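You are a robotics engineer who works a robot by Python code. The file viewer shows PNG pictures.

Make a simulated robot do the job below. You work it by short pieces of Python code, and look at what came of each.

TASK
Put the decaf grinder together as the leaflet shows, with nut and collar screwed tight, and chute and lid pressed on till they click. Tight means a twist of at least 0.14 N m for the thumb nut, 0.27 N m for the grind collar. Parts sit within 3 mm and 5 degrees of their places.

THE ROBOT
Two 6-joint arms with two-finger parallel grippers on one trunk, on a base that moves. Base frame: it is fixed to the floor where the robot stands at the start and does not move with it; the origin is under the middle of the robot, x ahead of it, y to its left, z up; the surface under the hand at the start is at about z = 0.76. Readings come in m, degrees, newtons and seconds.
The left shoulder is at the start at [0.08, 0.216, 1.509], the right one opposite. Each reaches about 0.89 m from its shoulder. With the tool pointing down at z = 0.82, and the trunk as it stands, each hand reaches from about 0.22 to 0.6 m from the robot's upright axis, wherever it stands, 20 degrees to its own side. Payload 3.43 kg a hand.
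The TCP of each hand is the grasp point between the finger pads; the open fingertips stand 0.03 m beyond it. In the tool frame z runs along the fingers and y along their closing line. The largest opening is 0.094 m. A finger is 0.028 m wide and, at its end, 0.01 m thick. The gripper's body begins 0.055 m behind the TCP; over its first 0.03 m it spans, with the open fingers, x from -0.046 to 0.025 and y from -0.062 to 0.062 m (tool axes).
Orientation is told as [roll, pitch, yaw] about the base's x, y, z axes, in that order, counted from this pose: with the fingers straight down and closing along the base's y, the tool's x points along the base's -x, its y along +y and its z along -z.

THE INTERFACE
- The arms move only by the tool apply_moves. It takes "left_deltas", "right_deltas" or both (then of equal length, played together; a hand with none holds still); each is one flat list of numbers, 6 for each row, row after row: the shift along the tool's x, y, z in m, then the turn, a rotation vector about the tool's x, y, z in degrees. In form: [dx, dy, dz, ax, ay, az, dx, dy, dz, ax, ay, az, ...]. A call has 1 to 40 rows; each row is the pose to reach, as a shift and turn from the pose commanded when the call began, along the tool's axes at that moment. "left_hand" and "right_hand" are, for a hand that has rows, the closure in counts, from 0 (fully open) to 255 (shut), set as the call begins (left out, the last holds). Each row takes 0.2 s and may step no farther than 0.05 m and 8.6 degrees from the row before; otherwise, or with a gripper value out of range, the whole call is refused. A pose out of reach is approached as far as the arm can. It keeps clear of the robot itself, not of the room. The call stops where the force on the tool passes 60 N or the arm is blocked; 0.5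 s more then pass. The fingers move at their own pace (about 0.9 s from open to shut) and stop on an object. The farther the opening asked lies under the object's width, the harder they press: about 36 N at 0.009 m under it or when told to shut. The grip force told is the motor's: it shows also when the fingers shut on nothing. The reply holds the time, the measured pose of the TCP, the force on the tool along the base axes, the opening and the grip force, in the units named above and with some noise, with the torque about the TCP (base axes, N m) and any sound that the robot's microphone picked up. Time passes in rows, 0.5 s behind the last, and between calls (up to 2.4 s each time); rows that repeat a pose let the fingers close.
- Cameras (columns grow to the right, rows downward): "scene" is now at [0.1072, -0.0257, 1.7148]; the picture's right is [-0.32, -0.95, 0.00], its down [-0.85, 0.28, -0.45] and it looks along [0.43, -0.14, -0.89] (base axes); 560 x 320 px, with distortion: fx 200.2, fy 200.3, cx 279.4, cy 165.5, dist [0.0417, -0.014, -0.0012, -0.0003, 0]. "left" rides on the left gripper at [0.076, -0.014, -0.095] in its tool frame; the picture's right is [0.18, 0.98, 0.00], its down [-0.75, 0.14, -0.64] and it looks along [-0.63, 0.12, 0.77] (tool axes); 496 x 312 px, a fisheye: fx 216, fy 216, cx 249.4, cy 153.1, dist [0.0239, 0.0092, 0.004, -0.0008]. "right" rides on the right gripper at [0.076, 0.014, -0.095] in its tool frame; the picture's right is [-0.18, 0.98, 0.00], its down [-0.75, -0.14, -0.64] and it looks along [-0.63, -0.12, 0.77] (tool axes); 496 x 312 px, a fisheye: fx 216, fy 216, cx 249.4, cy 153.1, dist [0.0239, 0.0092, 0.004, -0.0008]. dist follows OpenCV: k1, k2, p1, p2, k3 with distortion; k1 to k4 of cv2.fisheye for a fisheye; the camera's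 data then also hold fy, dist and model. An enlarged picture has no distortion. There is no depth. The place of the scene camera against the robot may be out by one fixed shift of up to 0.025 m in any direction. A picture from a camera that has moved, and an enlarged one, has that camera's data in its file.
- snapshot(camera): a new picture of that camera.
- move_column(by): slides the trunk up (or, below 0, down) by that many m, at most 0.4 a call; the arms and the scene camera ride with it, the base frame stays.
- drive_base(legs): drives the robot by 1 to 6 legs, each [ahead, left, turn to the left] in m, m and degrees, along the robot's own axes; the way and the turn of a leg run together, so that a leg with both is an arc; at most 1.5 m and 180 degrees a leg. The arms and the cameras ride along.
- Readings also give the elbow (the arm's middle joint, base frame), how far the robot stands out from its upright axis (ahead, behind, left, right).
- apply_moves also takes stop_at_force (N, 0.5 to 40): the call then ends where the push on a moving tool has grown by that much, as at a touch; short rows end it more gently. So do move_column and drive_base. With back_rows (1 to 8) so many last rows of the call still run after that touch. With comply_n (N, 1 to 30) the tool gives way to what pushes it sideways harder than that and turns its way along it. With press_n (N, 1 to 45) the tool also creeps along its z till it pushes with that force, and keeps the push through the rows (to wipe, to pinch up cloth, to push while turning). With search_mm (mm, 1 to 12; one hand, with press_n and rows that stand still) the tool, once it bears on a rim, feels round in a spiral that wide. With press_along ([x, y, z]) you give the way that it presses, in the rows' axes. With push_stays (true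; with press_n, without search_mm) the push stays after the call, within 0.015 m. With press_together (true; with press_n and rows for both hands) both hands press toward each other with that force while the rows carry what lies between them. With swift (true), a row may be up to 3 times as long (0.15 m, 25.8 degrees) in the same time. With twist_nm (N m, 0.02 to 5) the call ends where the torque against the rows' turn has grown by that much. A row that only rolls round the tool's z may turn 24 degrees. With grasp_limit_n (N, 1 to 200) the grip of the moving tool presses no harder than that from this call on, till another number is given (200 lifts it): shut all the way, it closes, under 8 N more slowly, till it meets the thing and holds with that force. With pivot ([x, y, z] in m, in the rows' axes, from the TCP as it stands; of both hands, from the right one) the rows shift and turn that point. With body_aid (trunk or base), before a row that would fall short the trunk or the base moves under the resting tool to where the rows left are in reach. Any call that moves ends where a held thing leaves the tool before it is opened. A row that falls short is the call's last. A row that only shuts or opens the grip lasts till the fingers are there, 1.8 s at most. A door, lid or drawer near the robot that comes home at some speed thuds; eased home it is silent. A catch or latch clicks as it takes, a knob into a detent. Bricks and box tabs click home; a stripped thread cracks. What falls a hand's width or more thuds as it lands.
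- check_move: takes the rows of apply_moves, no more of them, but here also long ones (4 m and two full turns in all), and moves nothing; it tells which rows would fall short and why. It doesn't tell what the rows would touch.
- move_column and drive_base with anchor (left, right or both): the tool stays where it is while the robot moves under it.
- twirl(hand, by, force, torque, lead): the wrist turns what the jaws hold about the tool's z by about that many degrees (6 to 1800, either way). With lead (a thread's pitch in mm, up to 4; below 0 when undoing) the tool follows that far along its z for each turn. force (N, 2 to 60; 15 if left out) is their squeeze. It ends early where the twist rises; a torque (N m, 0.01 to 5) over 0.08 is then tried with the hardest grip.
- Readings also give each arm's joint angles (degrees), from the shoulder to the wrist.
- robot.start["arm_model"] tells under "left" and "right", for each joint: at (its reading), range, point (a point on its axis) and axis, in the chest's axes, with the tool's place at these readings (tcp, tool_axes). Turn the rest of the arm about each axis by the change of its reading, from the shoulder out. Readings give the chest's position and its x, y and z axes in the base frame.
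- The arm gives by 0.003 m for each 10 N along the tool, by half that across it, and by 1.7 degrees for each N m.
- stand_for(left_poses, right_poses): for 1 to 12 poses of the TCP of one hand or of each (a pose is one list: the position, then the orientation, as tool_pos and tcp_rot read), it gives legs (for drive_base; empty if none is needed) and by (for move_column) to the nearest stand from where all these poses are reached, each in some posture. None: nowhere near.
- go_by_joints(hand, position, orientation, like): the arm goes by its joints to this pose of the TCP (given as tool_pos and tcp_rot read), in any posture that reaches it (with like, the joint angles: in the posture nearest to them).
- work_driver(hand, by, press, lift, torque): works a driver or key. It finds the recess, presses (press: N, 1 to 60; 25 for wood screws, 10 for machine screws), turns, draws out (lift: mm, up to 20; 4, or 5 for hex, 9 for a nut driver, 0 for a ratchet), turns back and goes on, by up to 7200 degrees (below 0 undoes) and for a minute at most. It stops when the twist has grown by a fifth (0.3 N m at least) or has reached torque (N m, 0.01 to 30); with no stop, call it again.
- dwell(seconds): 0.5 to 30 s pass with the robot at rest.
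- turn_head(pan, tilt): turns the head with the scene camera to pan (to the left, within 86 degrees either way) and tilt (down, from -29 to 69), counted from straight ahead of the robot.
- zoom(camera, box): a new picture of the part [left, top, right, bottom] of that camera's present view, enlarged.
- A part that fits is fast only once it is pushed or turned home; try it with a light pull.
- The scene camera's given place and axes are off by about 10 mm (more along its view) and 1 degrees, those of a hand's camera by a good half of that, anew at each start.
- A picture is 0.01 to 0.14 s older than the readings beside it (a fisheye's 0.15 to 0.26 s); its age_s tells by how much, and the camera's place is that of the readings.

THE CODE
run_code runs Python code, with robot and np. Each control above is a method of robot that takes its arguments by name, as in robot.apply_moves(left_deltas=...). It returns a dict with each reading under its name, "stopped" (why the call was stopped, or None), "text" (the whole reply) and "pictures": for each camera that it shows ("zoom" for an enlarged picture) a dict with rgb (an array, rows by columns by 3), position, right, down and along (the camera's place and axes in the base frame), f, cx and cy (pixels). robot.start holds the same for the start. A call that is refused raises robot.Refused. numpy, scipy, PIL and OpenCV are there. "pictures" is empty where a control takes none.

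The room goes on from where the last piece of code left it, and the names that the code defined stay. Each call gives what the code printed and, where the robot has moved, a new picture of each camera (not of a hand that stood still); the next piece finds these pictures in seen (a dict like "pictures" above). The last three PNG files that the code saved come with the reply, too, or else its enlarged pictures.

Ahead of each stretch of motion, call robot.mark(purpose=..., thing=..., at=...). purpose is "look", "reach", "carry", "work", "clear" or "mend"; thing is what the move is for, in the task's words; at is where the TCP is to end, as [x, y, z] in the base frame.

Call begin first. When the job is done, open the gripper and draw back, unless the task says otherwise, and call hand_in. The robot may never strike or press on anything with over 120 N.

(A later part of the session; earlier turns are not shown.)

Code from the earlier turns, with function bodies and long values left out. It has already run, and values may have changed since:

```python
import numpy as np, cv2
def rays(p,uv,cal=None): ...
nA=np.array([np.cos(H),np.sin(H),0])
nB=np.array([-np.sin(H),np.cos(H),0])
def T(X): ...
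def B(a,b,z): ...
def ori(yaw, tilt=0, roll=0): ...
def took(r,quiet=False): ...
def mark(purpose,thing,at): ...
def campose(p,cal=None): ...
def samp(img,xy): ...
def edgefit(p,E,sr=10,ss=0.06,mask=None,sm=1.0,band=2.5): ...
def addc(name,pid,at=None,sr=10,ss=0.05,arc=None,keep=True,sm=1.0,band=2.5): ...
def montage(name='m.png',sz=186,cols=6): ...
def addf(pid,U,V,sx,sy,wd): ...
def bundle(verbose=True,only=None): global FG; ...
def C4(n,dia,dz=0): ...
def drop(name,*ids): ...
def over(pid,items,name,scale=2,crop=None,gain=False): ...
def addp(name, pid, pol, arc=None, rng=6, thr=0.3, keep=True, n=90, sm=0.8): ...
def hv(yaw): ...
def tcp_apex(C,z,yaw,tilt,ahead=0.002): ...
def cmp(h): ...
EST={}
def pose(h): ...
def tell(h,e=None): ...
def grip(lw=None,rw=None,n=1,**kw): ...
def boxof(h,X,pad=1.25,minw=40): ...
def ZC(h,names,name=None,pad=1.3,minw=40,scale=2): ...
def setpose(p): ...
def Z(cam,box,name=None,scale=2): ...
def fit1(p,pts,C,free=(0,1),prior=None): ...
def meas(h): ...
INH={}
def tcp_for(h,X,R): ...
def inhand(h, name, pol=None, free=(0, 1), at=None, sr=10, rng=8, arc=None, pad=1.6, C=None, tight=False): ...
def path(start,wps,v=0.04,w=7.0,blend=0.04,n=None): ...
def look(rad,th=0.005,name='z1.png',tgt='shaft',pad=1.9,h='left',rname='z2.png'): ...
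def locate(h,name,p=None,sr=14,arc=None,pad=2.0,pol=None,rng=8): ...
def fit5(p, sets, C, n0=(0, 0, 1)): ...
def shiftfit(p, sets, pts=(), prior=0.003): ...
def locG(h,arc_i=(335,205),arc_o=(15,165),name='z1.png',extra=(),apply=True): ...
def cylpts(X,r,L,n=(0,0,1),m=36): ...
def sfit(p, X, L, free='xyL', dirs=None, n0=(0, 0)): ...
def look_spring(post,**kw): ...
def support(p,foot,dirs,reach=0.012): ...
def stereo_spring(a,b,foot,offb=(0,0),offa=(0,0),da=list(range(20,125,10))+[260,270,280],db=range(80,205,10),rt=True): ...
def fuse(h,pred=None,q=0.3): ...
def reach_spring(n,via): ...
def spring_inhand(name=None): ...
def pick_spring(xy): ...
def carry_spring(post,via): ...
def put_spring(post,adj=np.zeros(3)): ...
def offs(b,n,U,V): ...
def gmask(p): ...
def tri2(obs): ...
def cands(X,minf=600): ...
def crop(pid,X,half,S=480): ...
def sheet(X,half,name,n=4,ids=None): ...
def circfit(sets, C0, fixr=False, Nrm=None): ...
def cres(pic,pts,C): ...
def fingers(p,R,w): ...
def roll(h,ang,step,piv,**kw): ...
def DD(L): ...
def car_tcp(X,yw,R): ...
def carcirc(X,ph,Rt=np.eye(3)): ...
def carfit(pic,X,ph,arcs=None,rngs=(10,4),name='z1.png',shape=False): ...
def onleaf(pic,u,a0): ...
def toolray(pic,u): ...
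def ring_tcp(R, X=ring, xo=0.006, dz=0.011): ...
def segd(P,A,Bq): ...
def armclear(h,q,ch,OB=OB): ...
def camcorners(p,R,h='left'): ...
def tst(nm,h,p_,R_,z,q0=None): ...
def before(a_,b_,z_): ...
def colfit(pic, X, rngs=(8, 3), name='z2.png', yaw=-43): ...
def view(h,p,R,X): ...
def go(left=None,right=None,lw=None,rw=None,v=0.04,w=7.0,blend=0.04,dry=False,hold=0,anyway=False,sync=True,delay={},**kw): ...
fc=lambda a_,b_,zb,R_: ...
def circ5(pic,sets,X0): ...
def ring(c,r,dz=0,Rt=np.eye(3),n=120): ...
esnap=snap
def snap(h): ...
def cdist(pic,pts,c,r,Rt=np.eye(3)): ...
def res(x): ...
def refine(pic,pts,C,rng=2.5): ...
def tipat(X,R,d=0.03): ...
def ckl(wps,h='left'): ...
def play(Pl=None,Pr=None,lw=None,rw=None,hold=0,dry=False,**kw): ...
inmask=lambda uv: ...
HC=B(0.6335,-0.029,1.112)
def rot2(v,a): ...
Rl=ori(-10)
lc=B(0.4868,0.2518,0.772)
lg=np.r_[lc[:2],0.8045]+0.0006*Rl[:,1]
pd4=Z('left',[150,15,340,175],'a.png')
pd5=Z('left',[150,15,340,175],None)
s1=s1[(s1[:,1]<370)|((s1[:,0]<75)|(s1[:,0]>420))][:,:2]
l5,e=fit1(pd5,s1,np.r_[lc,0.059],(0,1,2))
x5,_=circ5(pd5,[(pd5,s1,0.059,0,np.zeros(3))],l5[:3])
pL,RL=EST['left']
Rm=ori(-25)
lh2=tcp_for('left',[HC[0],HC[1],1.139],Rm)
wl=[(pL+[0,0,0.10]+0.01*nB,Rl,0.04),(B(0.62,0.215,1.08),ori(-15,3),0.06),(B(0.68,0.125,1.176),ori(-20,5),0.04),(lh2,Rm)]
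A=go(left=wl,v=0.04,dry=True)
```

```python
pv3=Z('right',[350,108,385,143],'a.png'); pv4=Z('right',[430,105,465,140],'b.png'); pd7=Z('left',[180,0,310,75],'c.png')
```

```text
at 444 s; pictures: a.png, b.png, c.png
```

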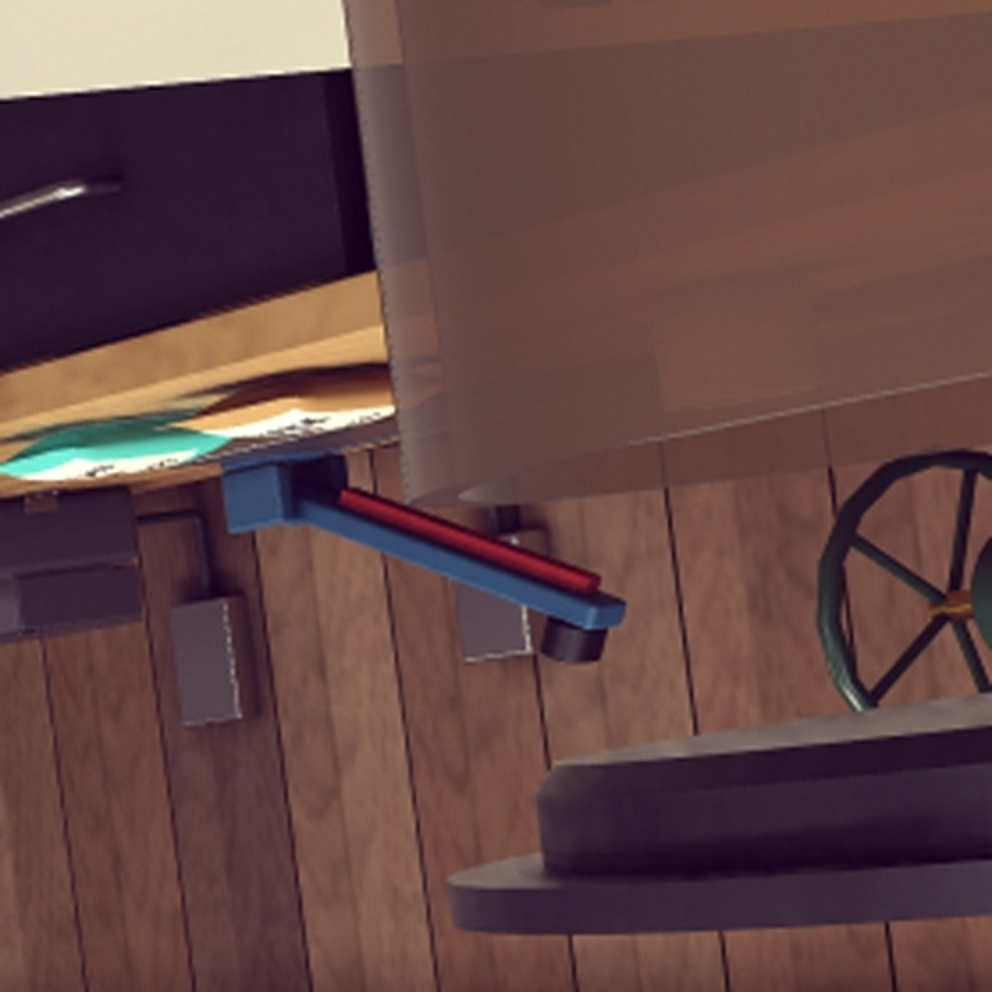

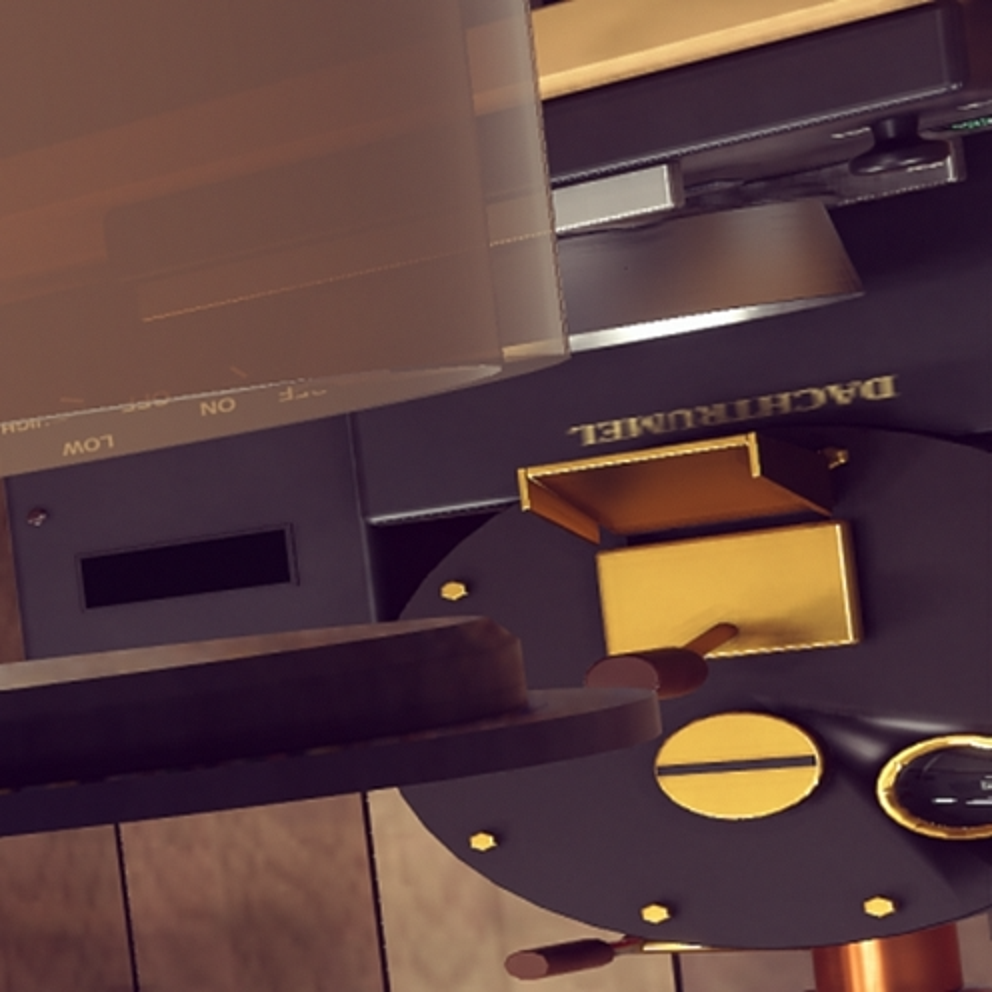

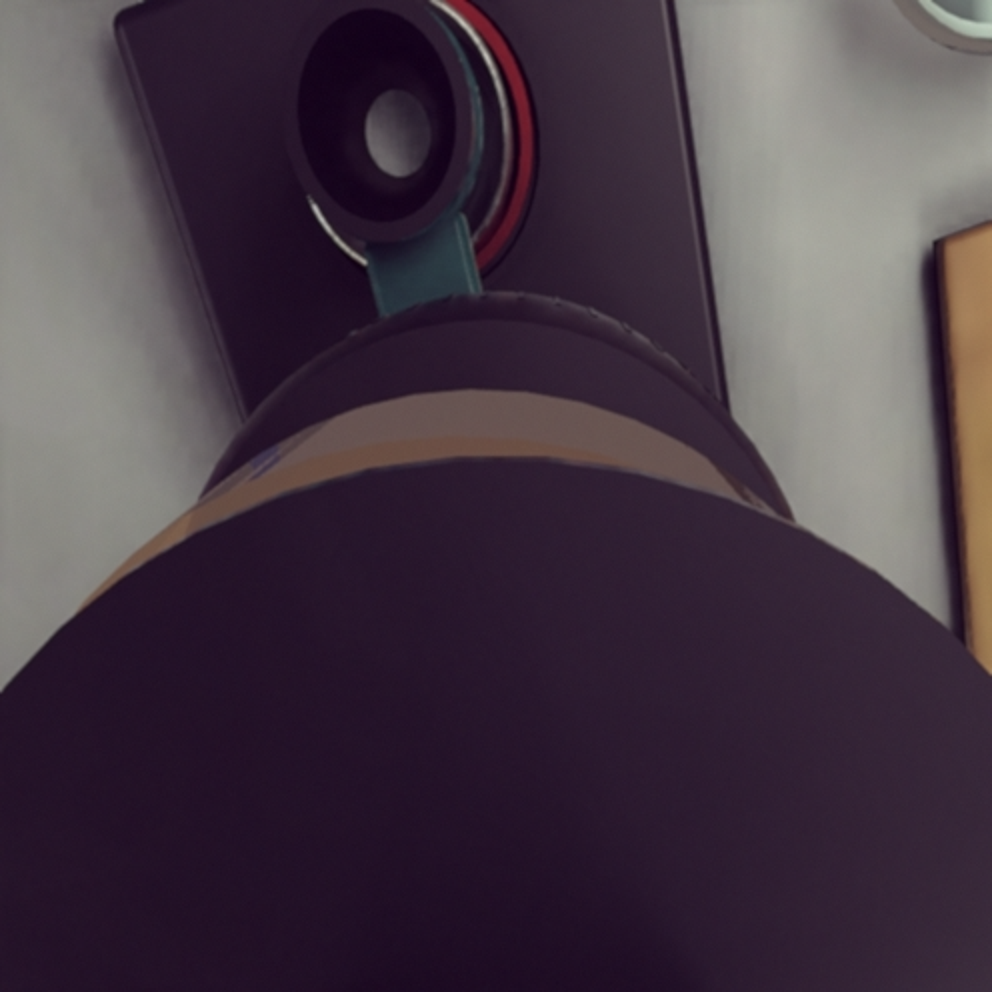

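```python
def azel(pic,uv):
    o,d=rays(pic,DD(uv)); d=np.array([T(v) for v in np.atleast_2d(d)]); return np.degrees(np.arctan2(d[:,1],d[:,0])),np.degrees(np.arctan2(d[:,2],np.hypot(d[:,0],d[:,1]))),T(np.ravel(o))
E={'hopL':(pv3,[(344,0),(378,270),(410,498)]),'hopR':(pv4,[(526,0),(552,190),(569,352)]),'inL':(pv3,[(400,0),(432,260),(460,490)]),'inR':(pv4,[(465,30),(500,365)]),
   'lidL':(pv3,[(448,888),(453,925)]),'lidR':(pv4,[(657,697),(661,733)]),'plL':(pv3,[(553,768),(538,805),(545,872)]),'plR':(pv4,[(490,620),(522,650),(528,705)])}
AZ={}
for k,(pc,uv) in E.items():
    az,el,o=azel(pc,uv); AZ[k]=(az,el); print(k,az.round(3),el.round(3))
print(o)
def mid(kL,kR,r,i=-1):
    aL,aR=AZ[kL][0][i],AZ[kR][0][i]; h=abs(aL-aR)/2; d=r/np.sin(np.radians(h)); return (aL+aR)/2,d,np.tan(np.radians([AZ[kL][1][i],AZ[kR][1][i]]))*d*np.cos(np.radians(h))
print('hop',mid('hopL','hopR',0.0568),'in',mid('inL','inR',0.0539),'\nlid',mid('lidL','lidR',0.059,0),'plug',mid('plL','plR',0.0535))
# left camera
Hw=DD([(325,421),(360,406),(420,393),(475,389),(540,394),(610,410),(670,435),(710,462)])
Hr=DD([(90,598),(135,553),(190,511),(260,477),(330,453),(400,441),(480,436),(550,443),(620,457)])
Ld=DD([(10,682),(90,603),(180,540),(280,491),(390,464),(490,457),(600,465),(700,488),(800,525),(880,573),(960,645)])
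pL,RL=EST['left']; lc_=pL+RL@INH['left']
l7,e=fit1(pd7,Ld,np.r_[lc_,0.059]); Ld=refine(pd7,Ld,l7); l7,e=fit1(pd7,Ld,l7); print('lid',T(l7[:3]),T(lc_),e)
for zz in (1.110,1.112,1.114):
    a_,e1=fit1(pd7,Hr,np.r_[HC[:2],zz,0.0568]); b_,e2=fit1(pd7,Hw,np.r_[HC[:2],zz-0.042,0.0568]); print(zz,'lid-rim',T(l7[:3]-a_[:3])*1000,round(e1,2),'lid-wall',T(l7[:3]-b_[:3])*1000,round(e2,2))
```

```text
hopL [44.068 44.077 44.12 ] [-9.092 -5.559 -2.529]
hopR [65.994 66.034 66.024] [-7.566 -4.877 -2.577]
inL [44.694 44.694 44.691] [-8.939 -5.56  -2.532]
inR [65.44  65.416] [-7.355 -2.558]
lidL [44.007 44.012] [2.661 3.156]
lidR [66.44  66.439] [2.43  2.941]
plL [45.341 45.126 45.112] [1.247 1.705 2.589]
plR [65.074 65.327 65.325] [1.077 1.563 2.363]
[ 0.4609 -0.2763  1.123 ]
hop (np.float64(55.07203161886878), np.float64(0.29897831465631475), array([-0.013 , -0.0132])) in (np.float64(55.05332966592191), np.float64(0.29964915211191956), array([-0.013 , -0.0132])) 
lid (np.float64(55.22319984396999), np.float64(0.3033175727909292), array([0.0138, 0.0126])) plug (np.float64(55.218640430414425), np.float64(0.3048749945906742), array([0.0136, 0.0124]))
lid [ 0.6337 -0.0278  1.1392] [ 0.6338 -0.0278  1.1392] 0.652496060229752
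1.11 lid-rim [ 1.5931  3.5019 29.1904] 0.38 lid-wall [ 1.6892  3.3288 71.1904] 0.37
1.112 lid-rim [ 1.7099  3.2014 27.1904] 0.35 lid-wall [ 1.8195  3.2868 69.1904] 0.41
1.114 lid-rim [ 1.8286  2.9133 25.1904] 0.38 lid-wall [ 1.9505  3.2439 67.1904] 0.47
at 444 s; pictures: none, as the robot has not moved
```

```python
Rm=ori(-25,-0.35)
tg_=lc_-0.0016*nA-0.0036*nB-[0,0,0.0163]
go(left=[(tcp_for('left',tg_,Rm),Rm)],v=0.01,hold=2)
pv3=Z('right',[350,108,385,143],'a.png'); pv4=Z('right',[430,105,465,140],'b.png'); pd7=Z('left',[180,0,310,75],'c.png')
```

```text
t 445.2 stopped None | left joints allow a turn about the tool's z of: [170.0, -160.0]
left T [ 0.6322 -0.0307  1.1548] ytr [-24.94  -0.37  -0.12] dev [ 0.7  1.6 -1.1] F [ 0.2  0.5 -0.6] M [-0.02 -0.    0.01] w 0.0207 g 36.4 q [ -18   48   61    0 -109    4]
at 445 s; pictures: scene, left, a.png, b.png, c.png
```

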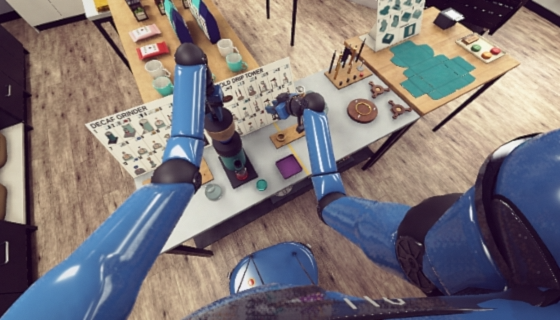

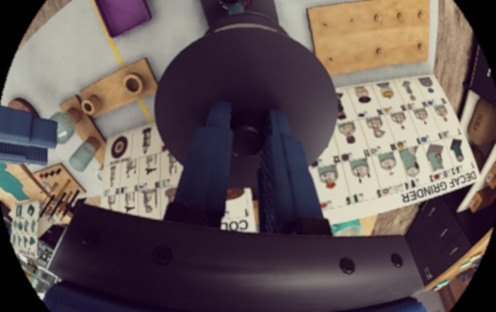

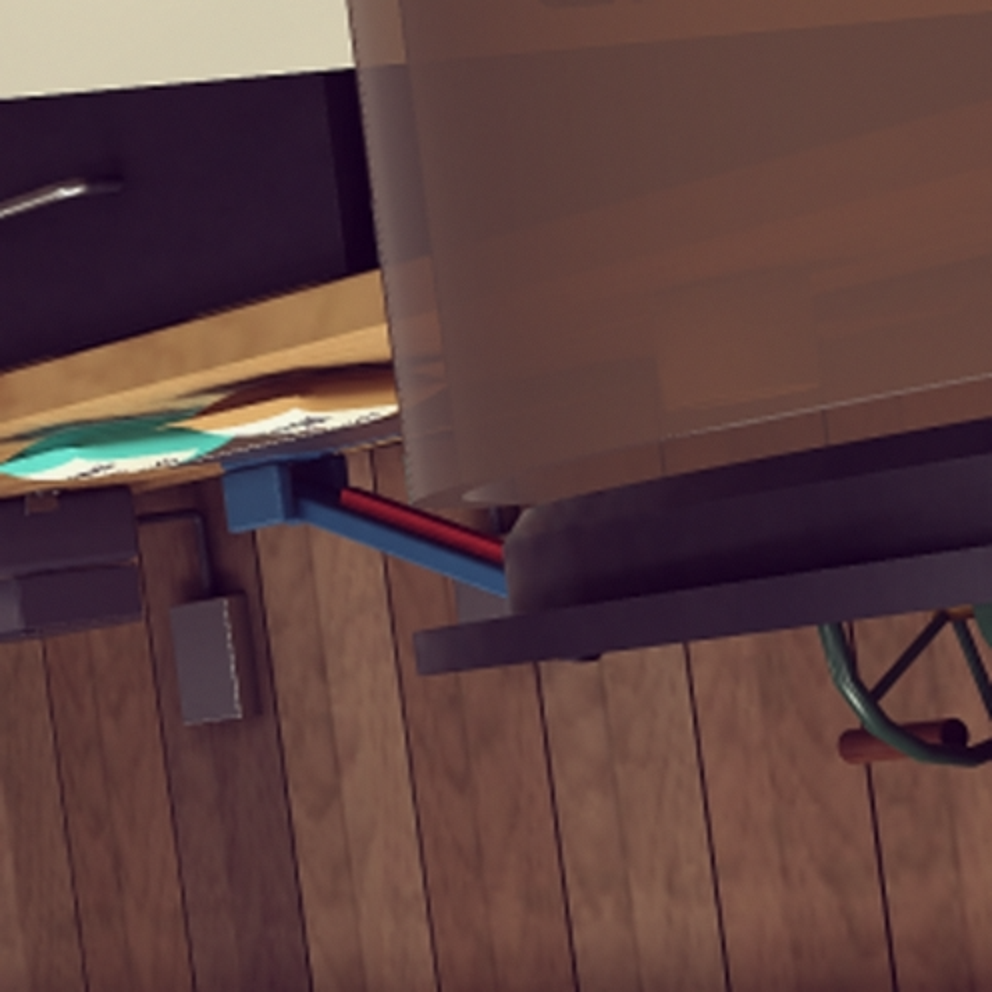

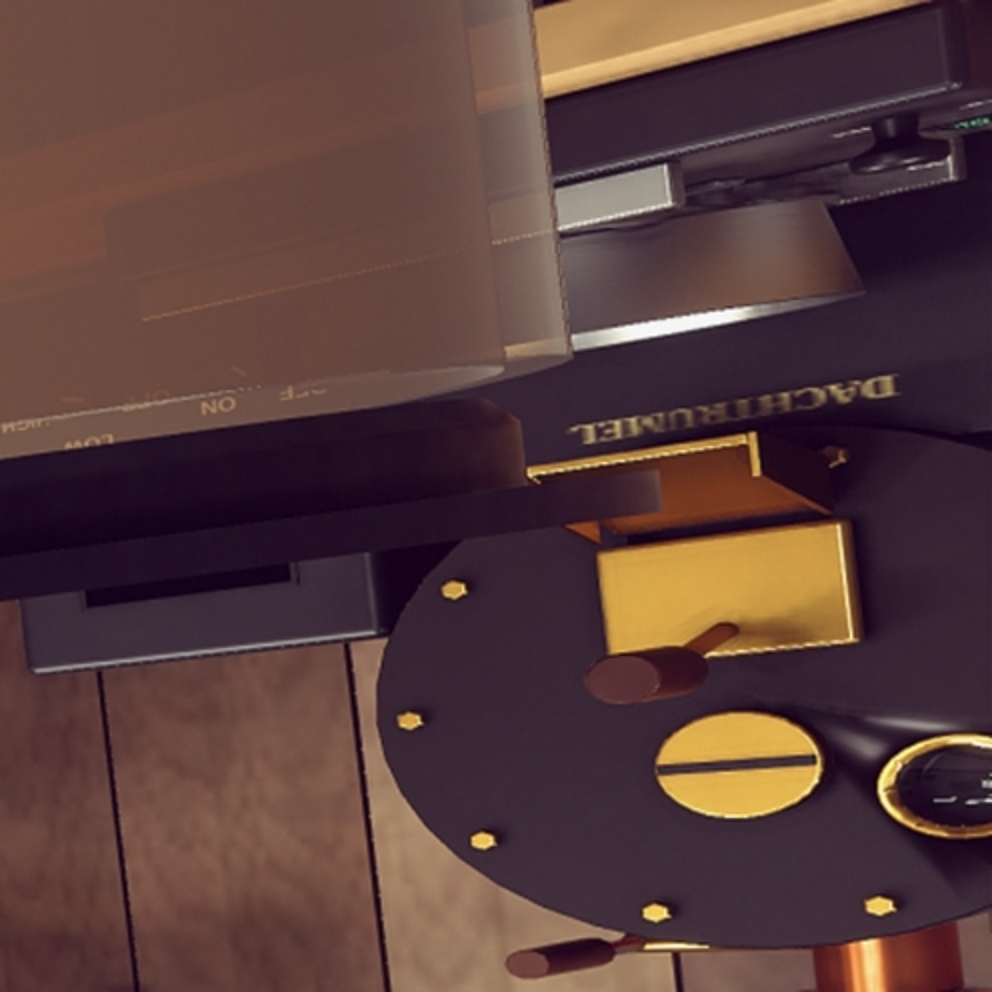

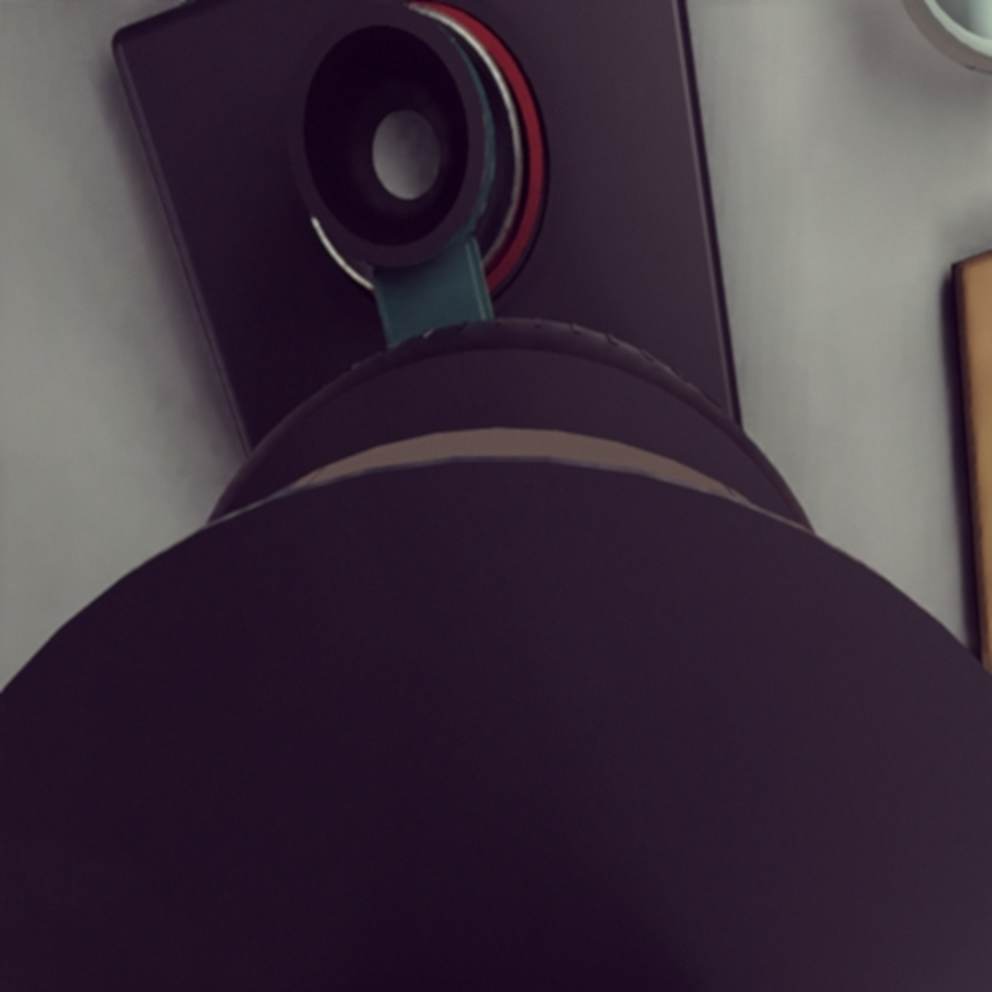

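```python
E={'hopL':(pv3,[(346,0),(380,268),(412,498)]),'hopR':(pv4,[(530,0),(555,190),(572,352)]),'inL':(pv3,[(402,0),(434,260),(462,490)]),'inR':(pv4,[(468,30),(504,365)]),
   'lidL':(pv3,[(413,634),(417,674)]),'lidR':(pv4,[(659,470),(662,512)]),'plL':(pv3,[(521,511),(503,545),(511,612)]),'plR':(pv4,[(485,397),(521,422),(526,480)])}
for k,(pc,uv) in E.items():
    az,el,o=azel(pc,uv); AZ[k]=(az,el)
print('hop',mid('hopL','hopR',0.0568),'in',mid('inL','inR',0.0539),'\nlid',mid('lidL','lidR',0.059,0),'plug',mid('plL','plR',0.0528))
Hw=DD([(300,479),(340,459),(390,441),(450,431),(500,428),(560,432),(630,448),(690,469),(725,486)])
pL,RL=EST['left']; lc_=pL+RL@INH['left']
b_,e2=fit1(pd7,Hw,np.r_[HC[:2],1.069,0.0568]); Hw=refine(pd7,Hw,b_)
l7,e=fit1(pd7,Ld,np.r_[lc_,0.059]); 
for zz in (1.110,1.112):
    b_,e2=fit1(pd7,Hw,np.r_[HC[:2],zz-0.042,0.0568]); print(zz,'lid-wall',T(lc_-b_[:3])*1000,round(e2,2))
```

```text
hop (np.float64(55.09603425884285), np.float64(0.29893788223660755), array([-0.0129, -0.0132])) in (np.float64(55.0819232205386), np.float64(0.2994673131868165), array([-0.013 , -0.0131])) 
lid (np.float64(55.31622024722962), np.float64(0.2997667364256828), array([-0.0038, -0.0038])) plug (np.float64(55.30955853135029), np.float64(0.2975791400560741), array([-0.0043, -0.0044]))
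1.11 lid-wall [-0.7006  0.5704 54.8279] 0.13
1.112 lid-wall [-0.5556  0.5202 52.8279] 0.2
at 445 s; pictures: none, as the robot has not moved
```

```python
pL,RL=EST['left']; z_before=pL[2]
dd=0.00078*nA-0.00078*nB
L=[dd,dd-[0,0,0.001]]+[dd-[0,0,z] for z in np.arange(0.003,0.0131,0.002)]
rows_=[]
for d_ in L: rows_+=list(RL.T@np.array(d_))+[0,0,0]
r=took(robot.apply_moves(left_deltas=[float(v) for v in rows_],stop_at_force=5)); fuse('left'); tell('left')
print({k:v for k,v in r.items() if 'sound' in k or 'heard' in k or 'mic' in k}); print(r['text'][-400:])
pv3=Z('right',[350,108,385,143],'a.png'); pv4=Z('right',[430,105,465,140],'b.png')
```

```text
t 447.4 stopped stopped in row 8 (left hand): the force on the tool changed by as much as was asked; the commanded pose now lies on the row's line, as far along as the tool got | left joints allow a turn about the tool's z of: [170.0, -160.0] ; stopped in row 8 (left hand): the force on the tool changed by as much as was asked; the commanded pose now lies on the row's line, as far along as the tool got
left T [ 0.6335 -0.0303  1.1474] ytr [-24.74  -0.27   0.01] dev None F [-0.6  1.4  1.9] M [ 0.05 -0.03  0.02] w 0.0207 g 35.9 q [ -18   48   60    0 -108    4]
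{}
obot x, y, heading: [0.0007, 0.0674, -23.5]
stands out: [0.706, 0.408, 0.358, 0.35]
chest position: [-0.0009, 0.0645, 1.5045]
chest axes: [[0.9176, -0.3974, -0.0002], [0.3974, 0.9176, 0.0], [0.0002, 0.0, 1.0]]
head pan, tilt: [-18.5, 63.2]
stopped in row 8 (left hand): the force on the tool changed by as much as was asked; the commanded pose now lies on the row's line, as far along as the tool got
at 447 s; pictures: scene, left, a.png, b.png
```

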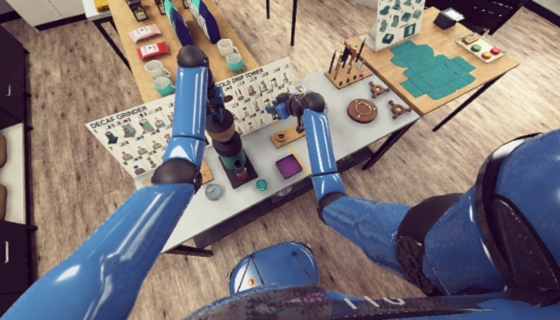

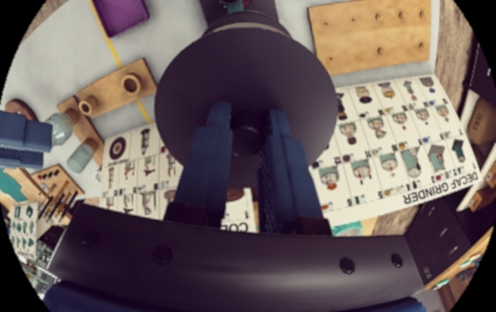

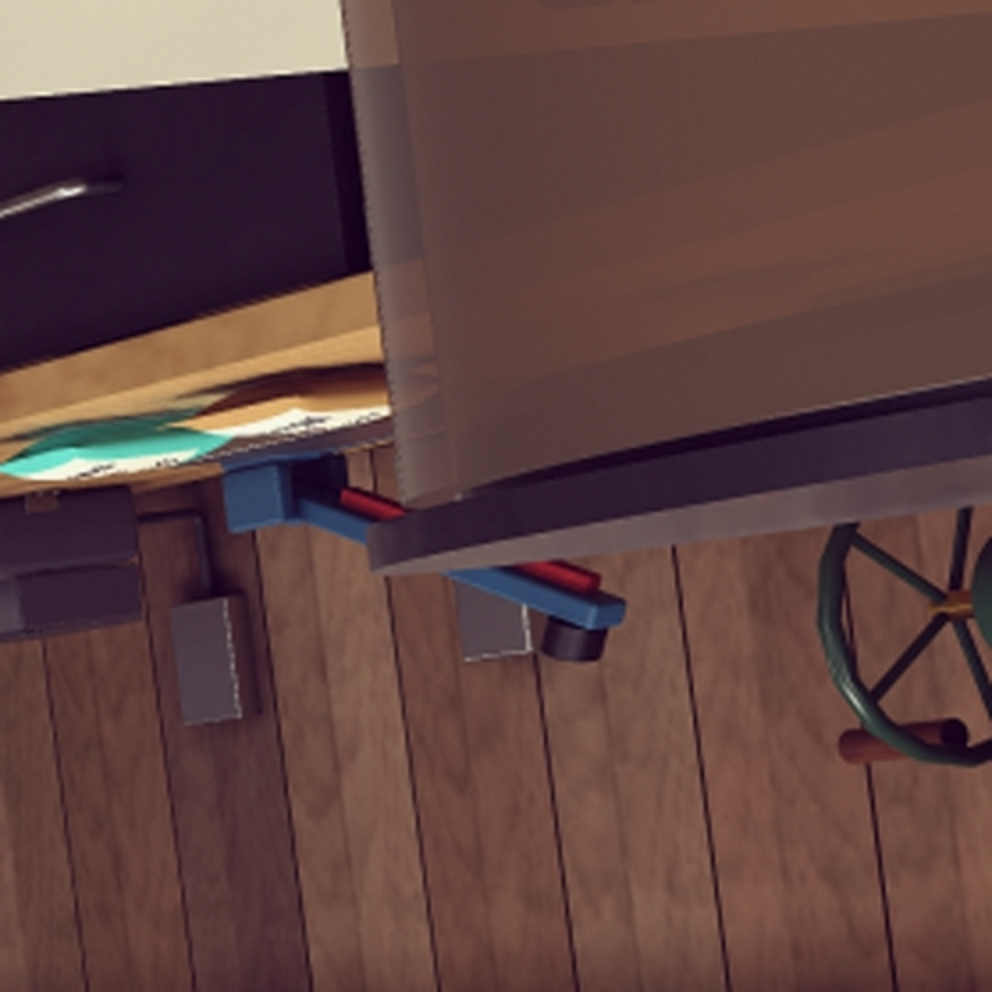

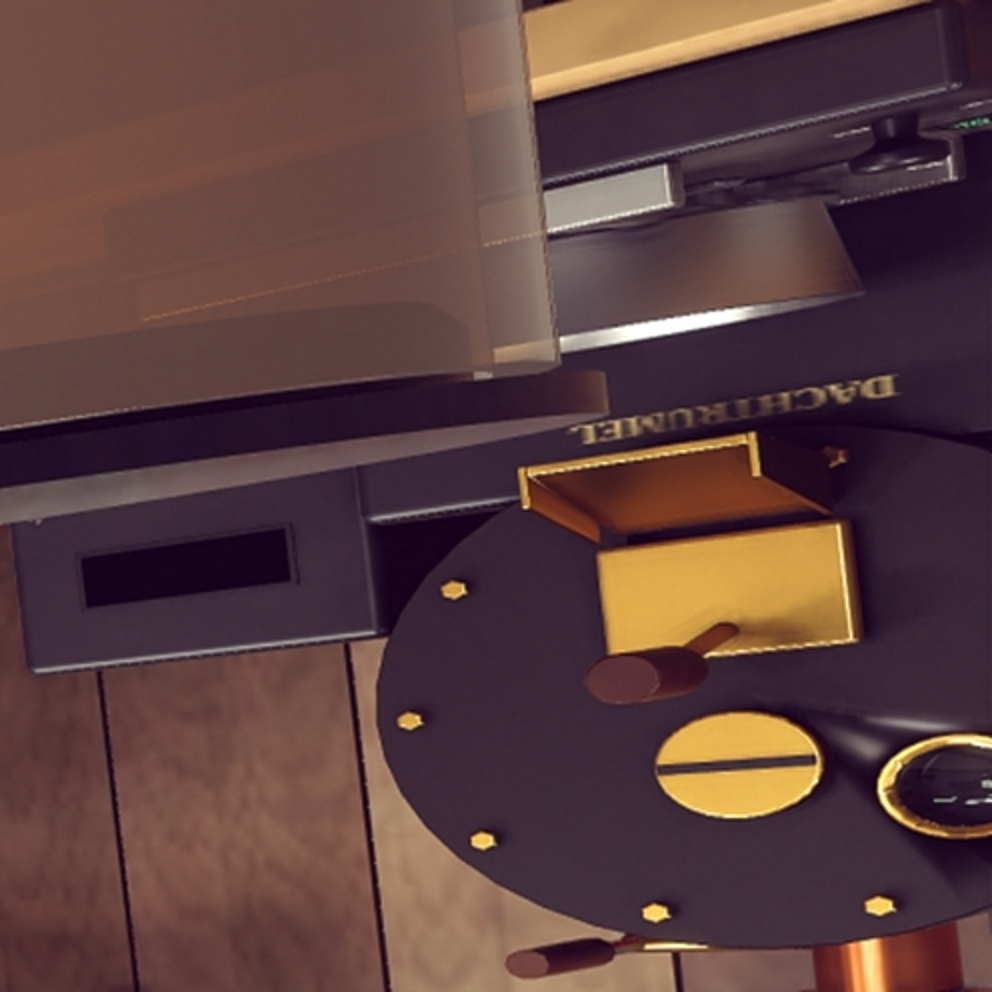

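```python
pL,RL=EST['left']
mark('work','lid',pL-[0,0,0.0015])
dd=-0.0004*nA+0.0003*nB
r=took(robot.apply_moves(left_deltas=[float(v) for v in np.r_[RL.T@dd,0,0,0]]*8,press_n=25)); fuse('left'); tell('left')
print(r['text'])
pv3=Z('right',[350,108,385,143],'a.png'); pv4=Z('right',[430,105,465,140],'b.png')
```

```text
t 449.1 stopped None | left joints allow a turn about the tool's z of: [170.0, -160.0] ; heard: snap
left T [ 0.6333 -0.0315  1.1471] ytr [-24.79   0.46   0.15] dev None F [ 0.2  4.5 24.8] M [0.17 0.09 0.  ] w 0.0207 g 35.5 q [ -18   48   59    0 -107    4]
t: 449.1
left_tool_pos: [0.612, -0.1744, 1.144]
left_tcp_rot: [0.1, -0.4, -37.9]
left_contact_force: [1.2, 4.3, 24.8]
left_mean force: [0.5, 3.26, 21.26]
left_ft_torque: [0.19, 0.05, 0.0]
left_grip_width: 0.0207
left_gripper_force: 35.5
left_joint angles: [-18.4, 48.2, 0.0, 58.7, -0.2, -106.7, 3.9]
left_elbow: [0.3775, 0.0339, 1.292]
right_tool_pos: [0.5158, -0.3722, 1.1177]
right_tcp_rot: [-0.6, -52.0, 7.1]
right_contact_force: [0.2, 0.2, 0.0]
right_mean force: [-0.07, 0.04, 0.04]
right_ft_torque: [0.02, 0.02, 0.0]
right_grip_width: 0.0296
right_gripper_force: 0.0
right_joint angles: [8.2, 14.4, 0.0, 96.9, 31.2, -69.2, -38.2]
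right_elbow: [0.094, -0.2306, 1.1632]
left joints allow a turn about the tool's z of: [170.0, -160.0]
trunk travel left (down, up): [-0.836, 0.004]
robot x, y, heading: [0.0007, 0.0674, -23.5]
stands out: [0.704, 0.408, 0.358, 0.35]
chest position: [-0.0053, 0.0673, 1.5053]
chest axes: [[0.9177, -0.3973, 0.0029], [0.3973, 0.9177, -0.0006], [-0.0024, 0.0017, 1.0]]
head pan, tilt: [-18.5, 63.2]
heard: snap
at 449 s; pictures: scene, a.png, b.png
```

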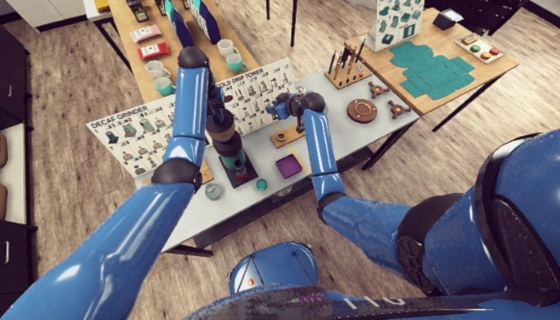

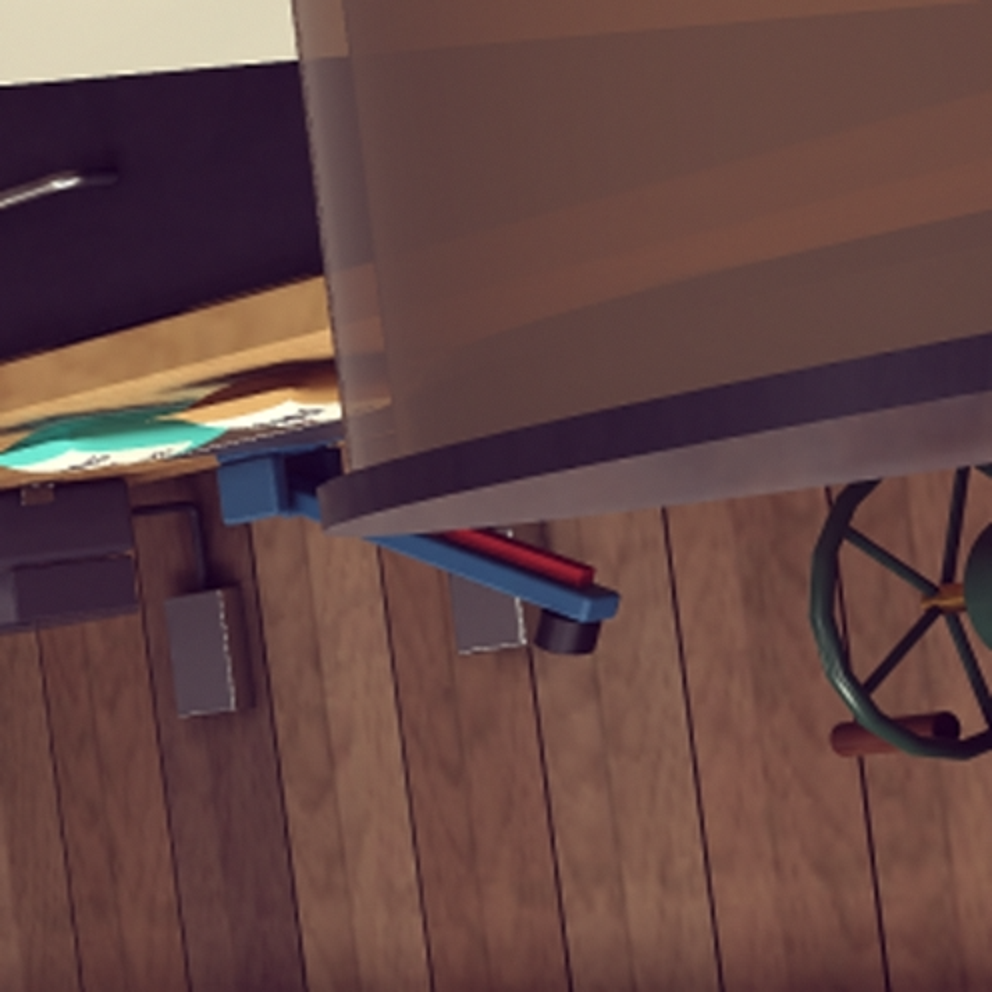

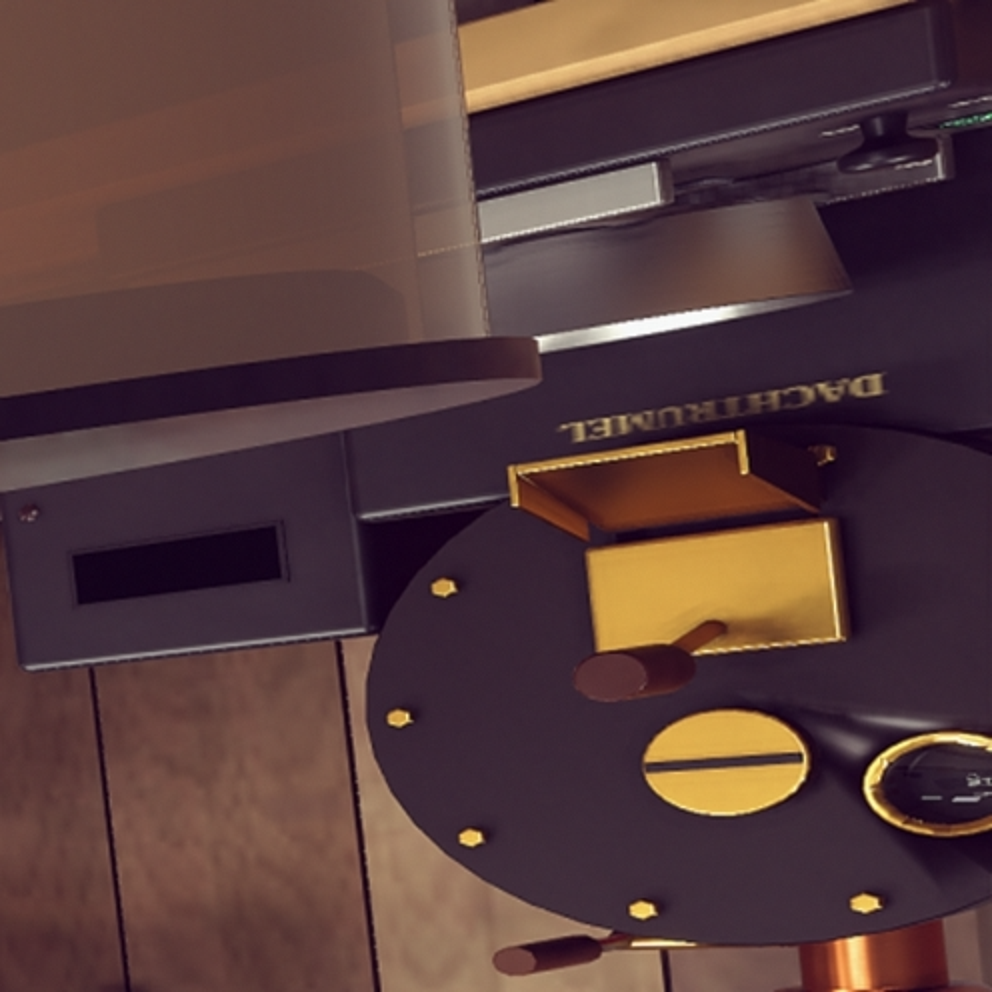

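```python
r=robot.snapshot(camera='right'); print(r['t'],r['left_contact_force'],r.get('left_mean force'),r['left_tool_pos'],r['left_tcp_rot'])
pv5=Z('right',[345,20,465,140],'a.png')
pv6=Z('right',[360,20,420,80],'b.png')
import linecache
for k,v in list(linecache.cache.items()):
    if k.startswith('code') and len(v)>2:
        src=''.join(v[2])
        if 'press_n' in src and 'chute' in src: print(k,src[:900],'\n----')
```

```text
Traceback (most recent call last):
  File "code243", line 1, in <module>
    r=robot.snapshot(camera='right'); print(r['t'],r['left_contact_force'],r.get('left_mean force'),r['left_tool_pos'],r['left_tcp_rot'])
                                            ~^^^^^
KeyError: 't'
at 449 s; pictures: none, as the robot has not moved
```

```python
print(r.keys()); print(r['text'][:600])
pv5=Z('right',[345,20,465,140],'a.png')
pv6=Z('right',[360,20,420,80],'b.png')
import linecache
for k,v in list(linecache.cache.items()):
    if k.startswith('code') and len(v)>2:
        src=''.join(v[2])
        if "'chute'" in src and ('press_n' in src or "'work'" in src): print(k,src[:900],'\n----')
```

```text
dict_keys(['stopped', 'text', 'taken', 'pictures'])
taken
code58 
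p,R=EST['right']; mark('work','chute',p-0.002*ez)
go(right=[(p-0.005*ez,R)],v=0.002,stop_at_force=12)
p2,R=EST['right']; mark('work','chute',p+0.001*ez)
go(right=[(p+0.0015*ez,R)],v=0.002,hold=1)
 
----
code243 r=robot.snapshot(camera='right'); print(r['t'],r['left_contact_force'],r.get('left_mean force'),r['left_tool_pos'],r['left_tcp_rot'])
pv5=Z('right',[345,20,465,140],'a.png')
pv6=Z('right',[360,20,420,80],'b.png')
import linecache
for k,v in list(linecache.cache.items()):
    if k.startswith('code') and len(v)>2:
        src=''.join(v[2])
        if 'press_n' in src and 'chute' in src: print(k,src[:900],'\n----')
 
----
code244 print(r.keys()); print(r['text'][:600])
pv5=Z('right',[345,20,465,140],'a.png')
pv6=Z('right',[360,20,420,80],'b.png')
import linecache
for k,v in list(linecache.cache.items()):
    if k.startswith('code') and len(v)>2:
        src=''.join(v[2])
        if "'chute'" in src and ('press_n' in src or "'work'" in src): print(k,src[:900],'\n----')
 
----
at 449 s; pictures: a.png, b.png
```

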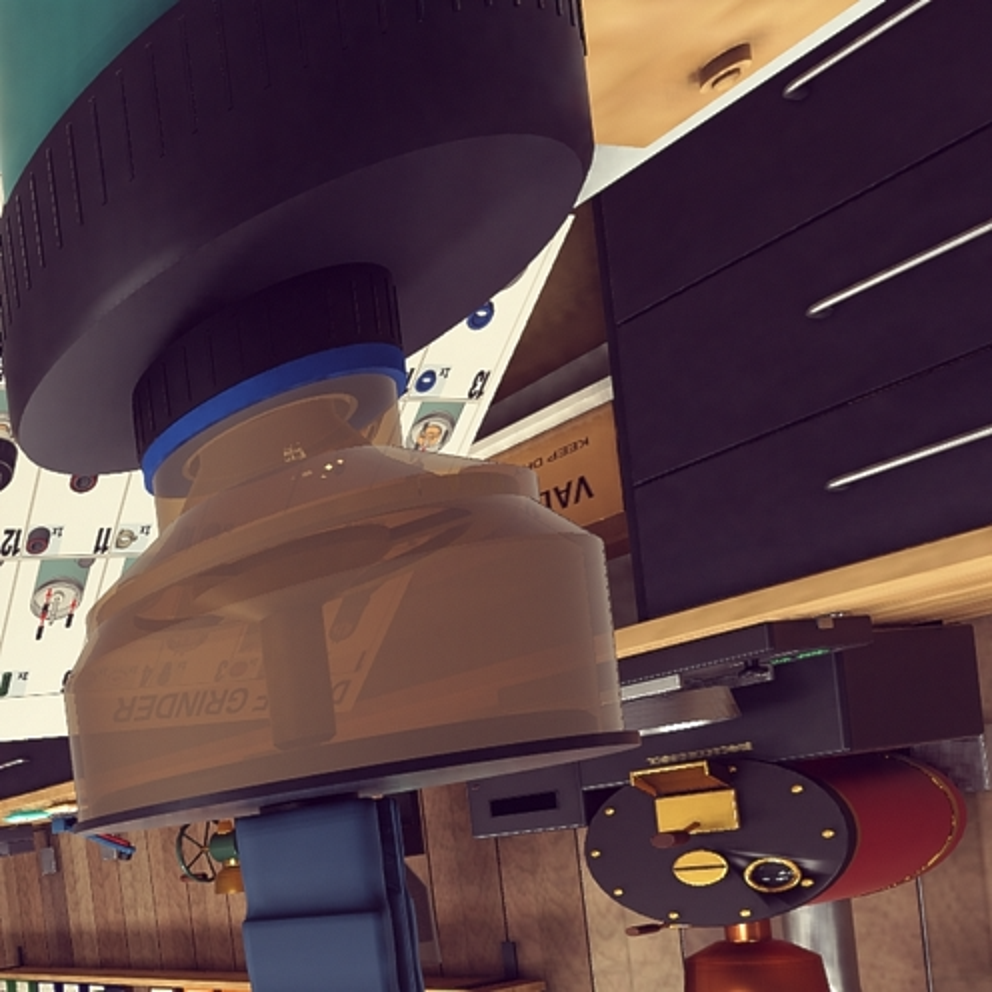

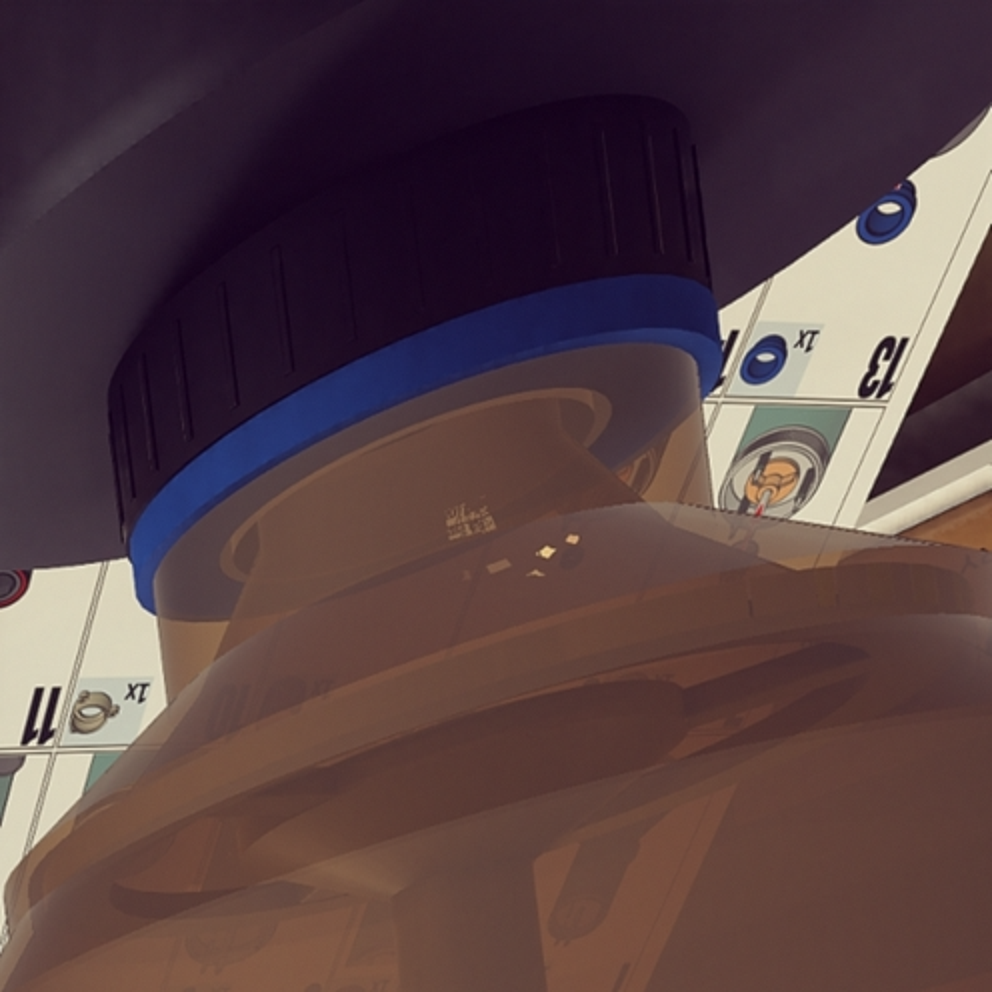

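```python
pL,RL=EST['left']
mark('work','lid',pL+[0,0,0.002])
rows_=[]
for z in (0.0007,0.0014,0.002,0.002,0.002): rows_+=list(RL.T@np.array([0,0,z]))+[0,0,0]
r=took(robot.apply_moves(left_deltas=[float(v) for v in rows_])); fuse('left'); tell('left'); print(r['left_mean force'])
pv3=Z('right',[350,108,385,143],'a.png'); pv4=Z('right',[430,105,465,140],'b.png'); pv7=Z('right',[360,20,420,80],'c.png')
```

```text
t 450.2 stopped None | left joints allow a turn about the tool's z of: [170.0, -160.0]
left T [ 0.6334 -0.0313  1.147 ] ytr [-24.77   0.46   0.08] dev None F [-0.8  2.3 21.2] M [ 0.12  0.04 -0.02] w 0.0207 g 36.1 q [ -18   48   59    0 -107    4]
[-0.31, 3.29, 21.48]
at 450 s; pictures: scene, a.png, b.png, c.png
```

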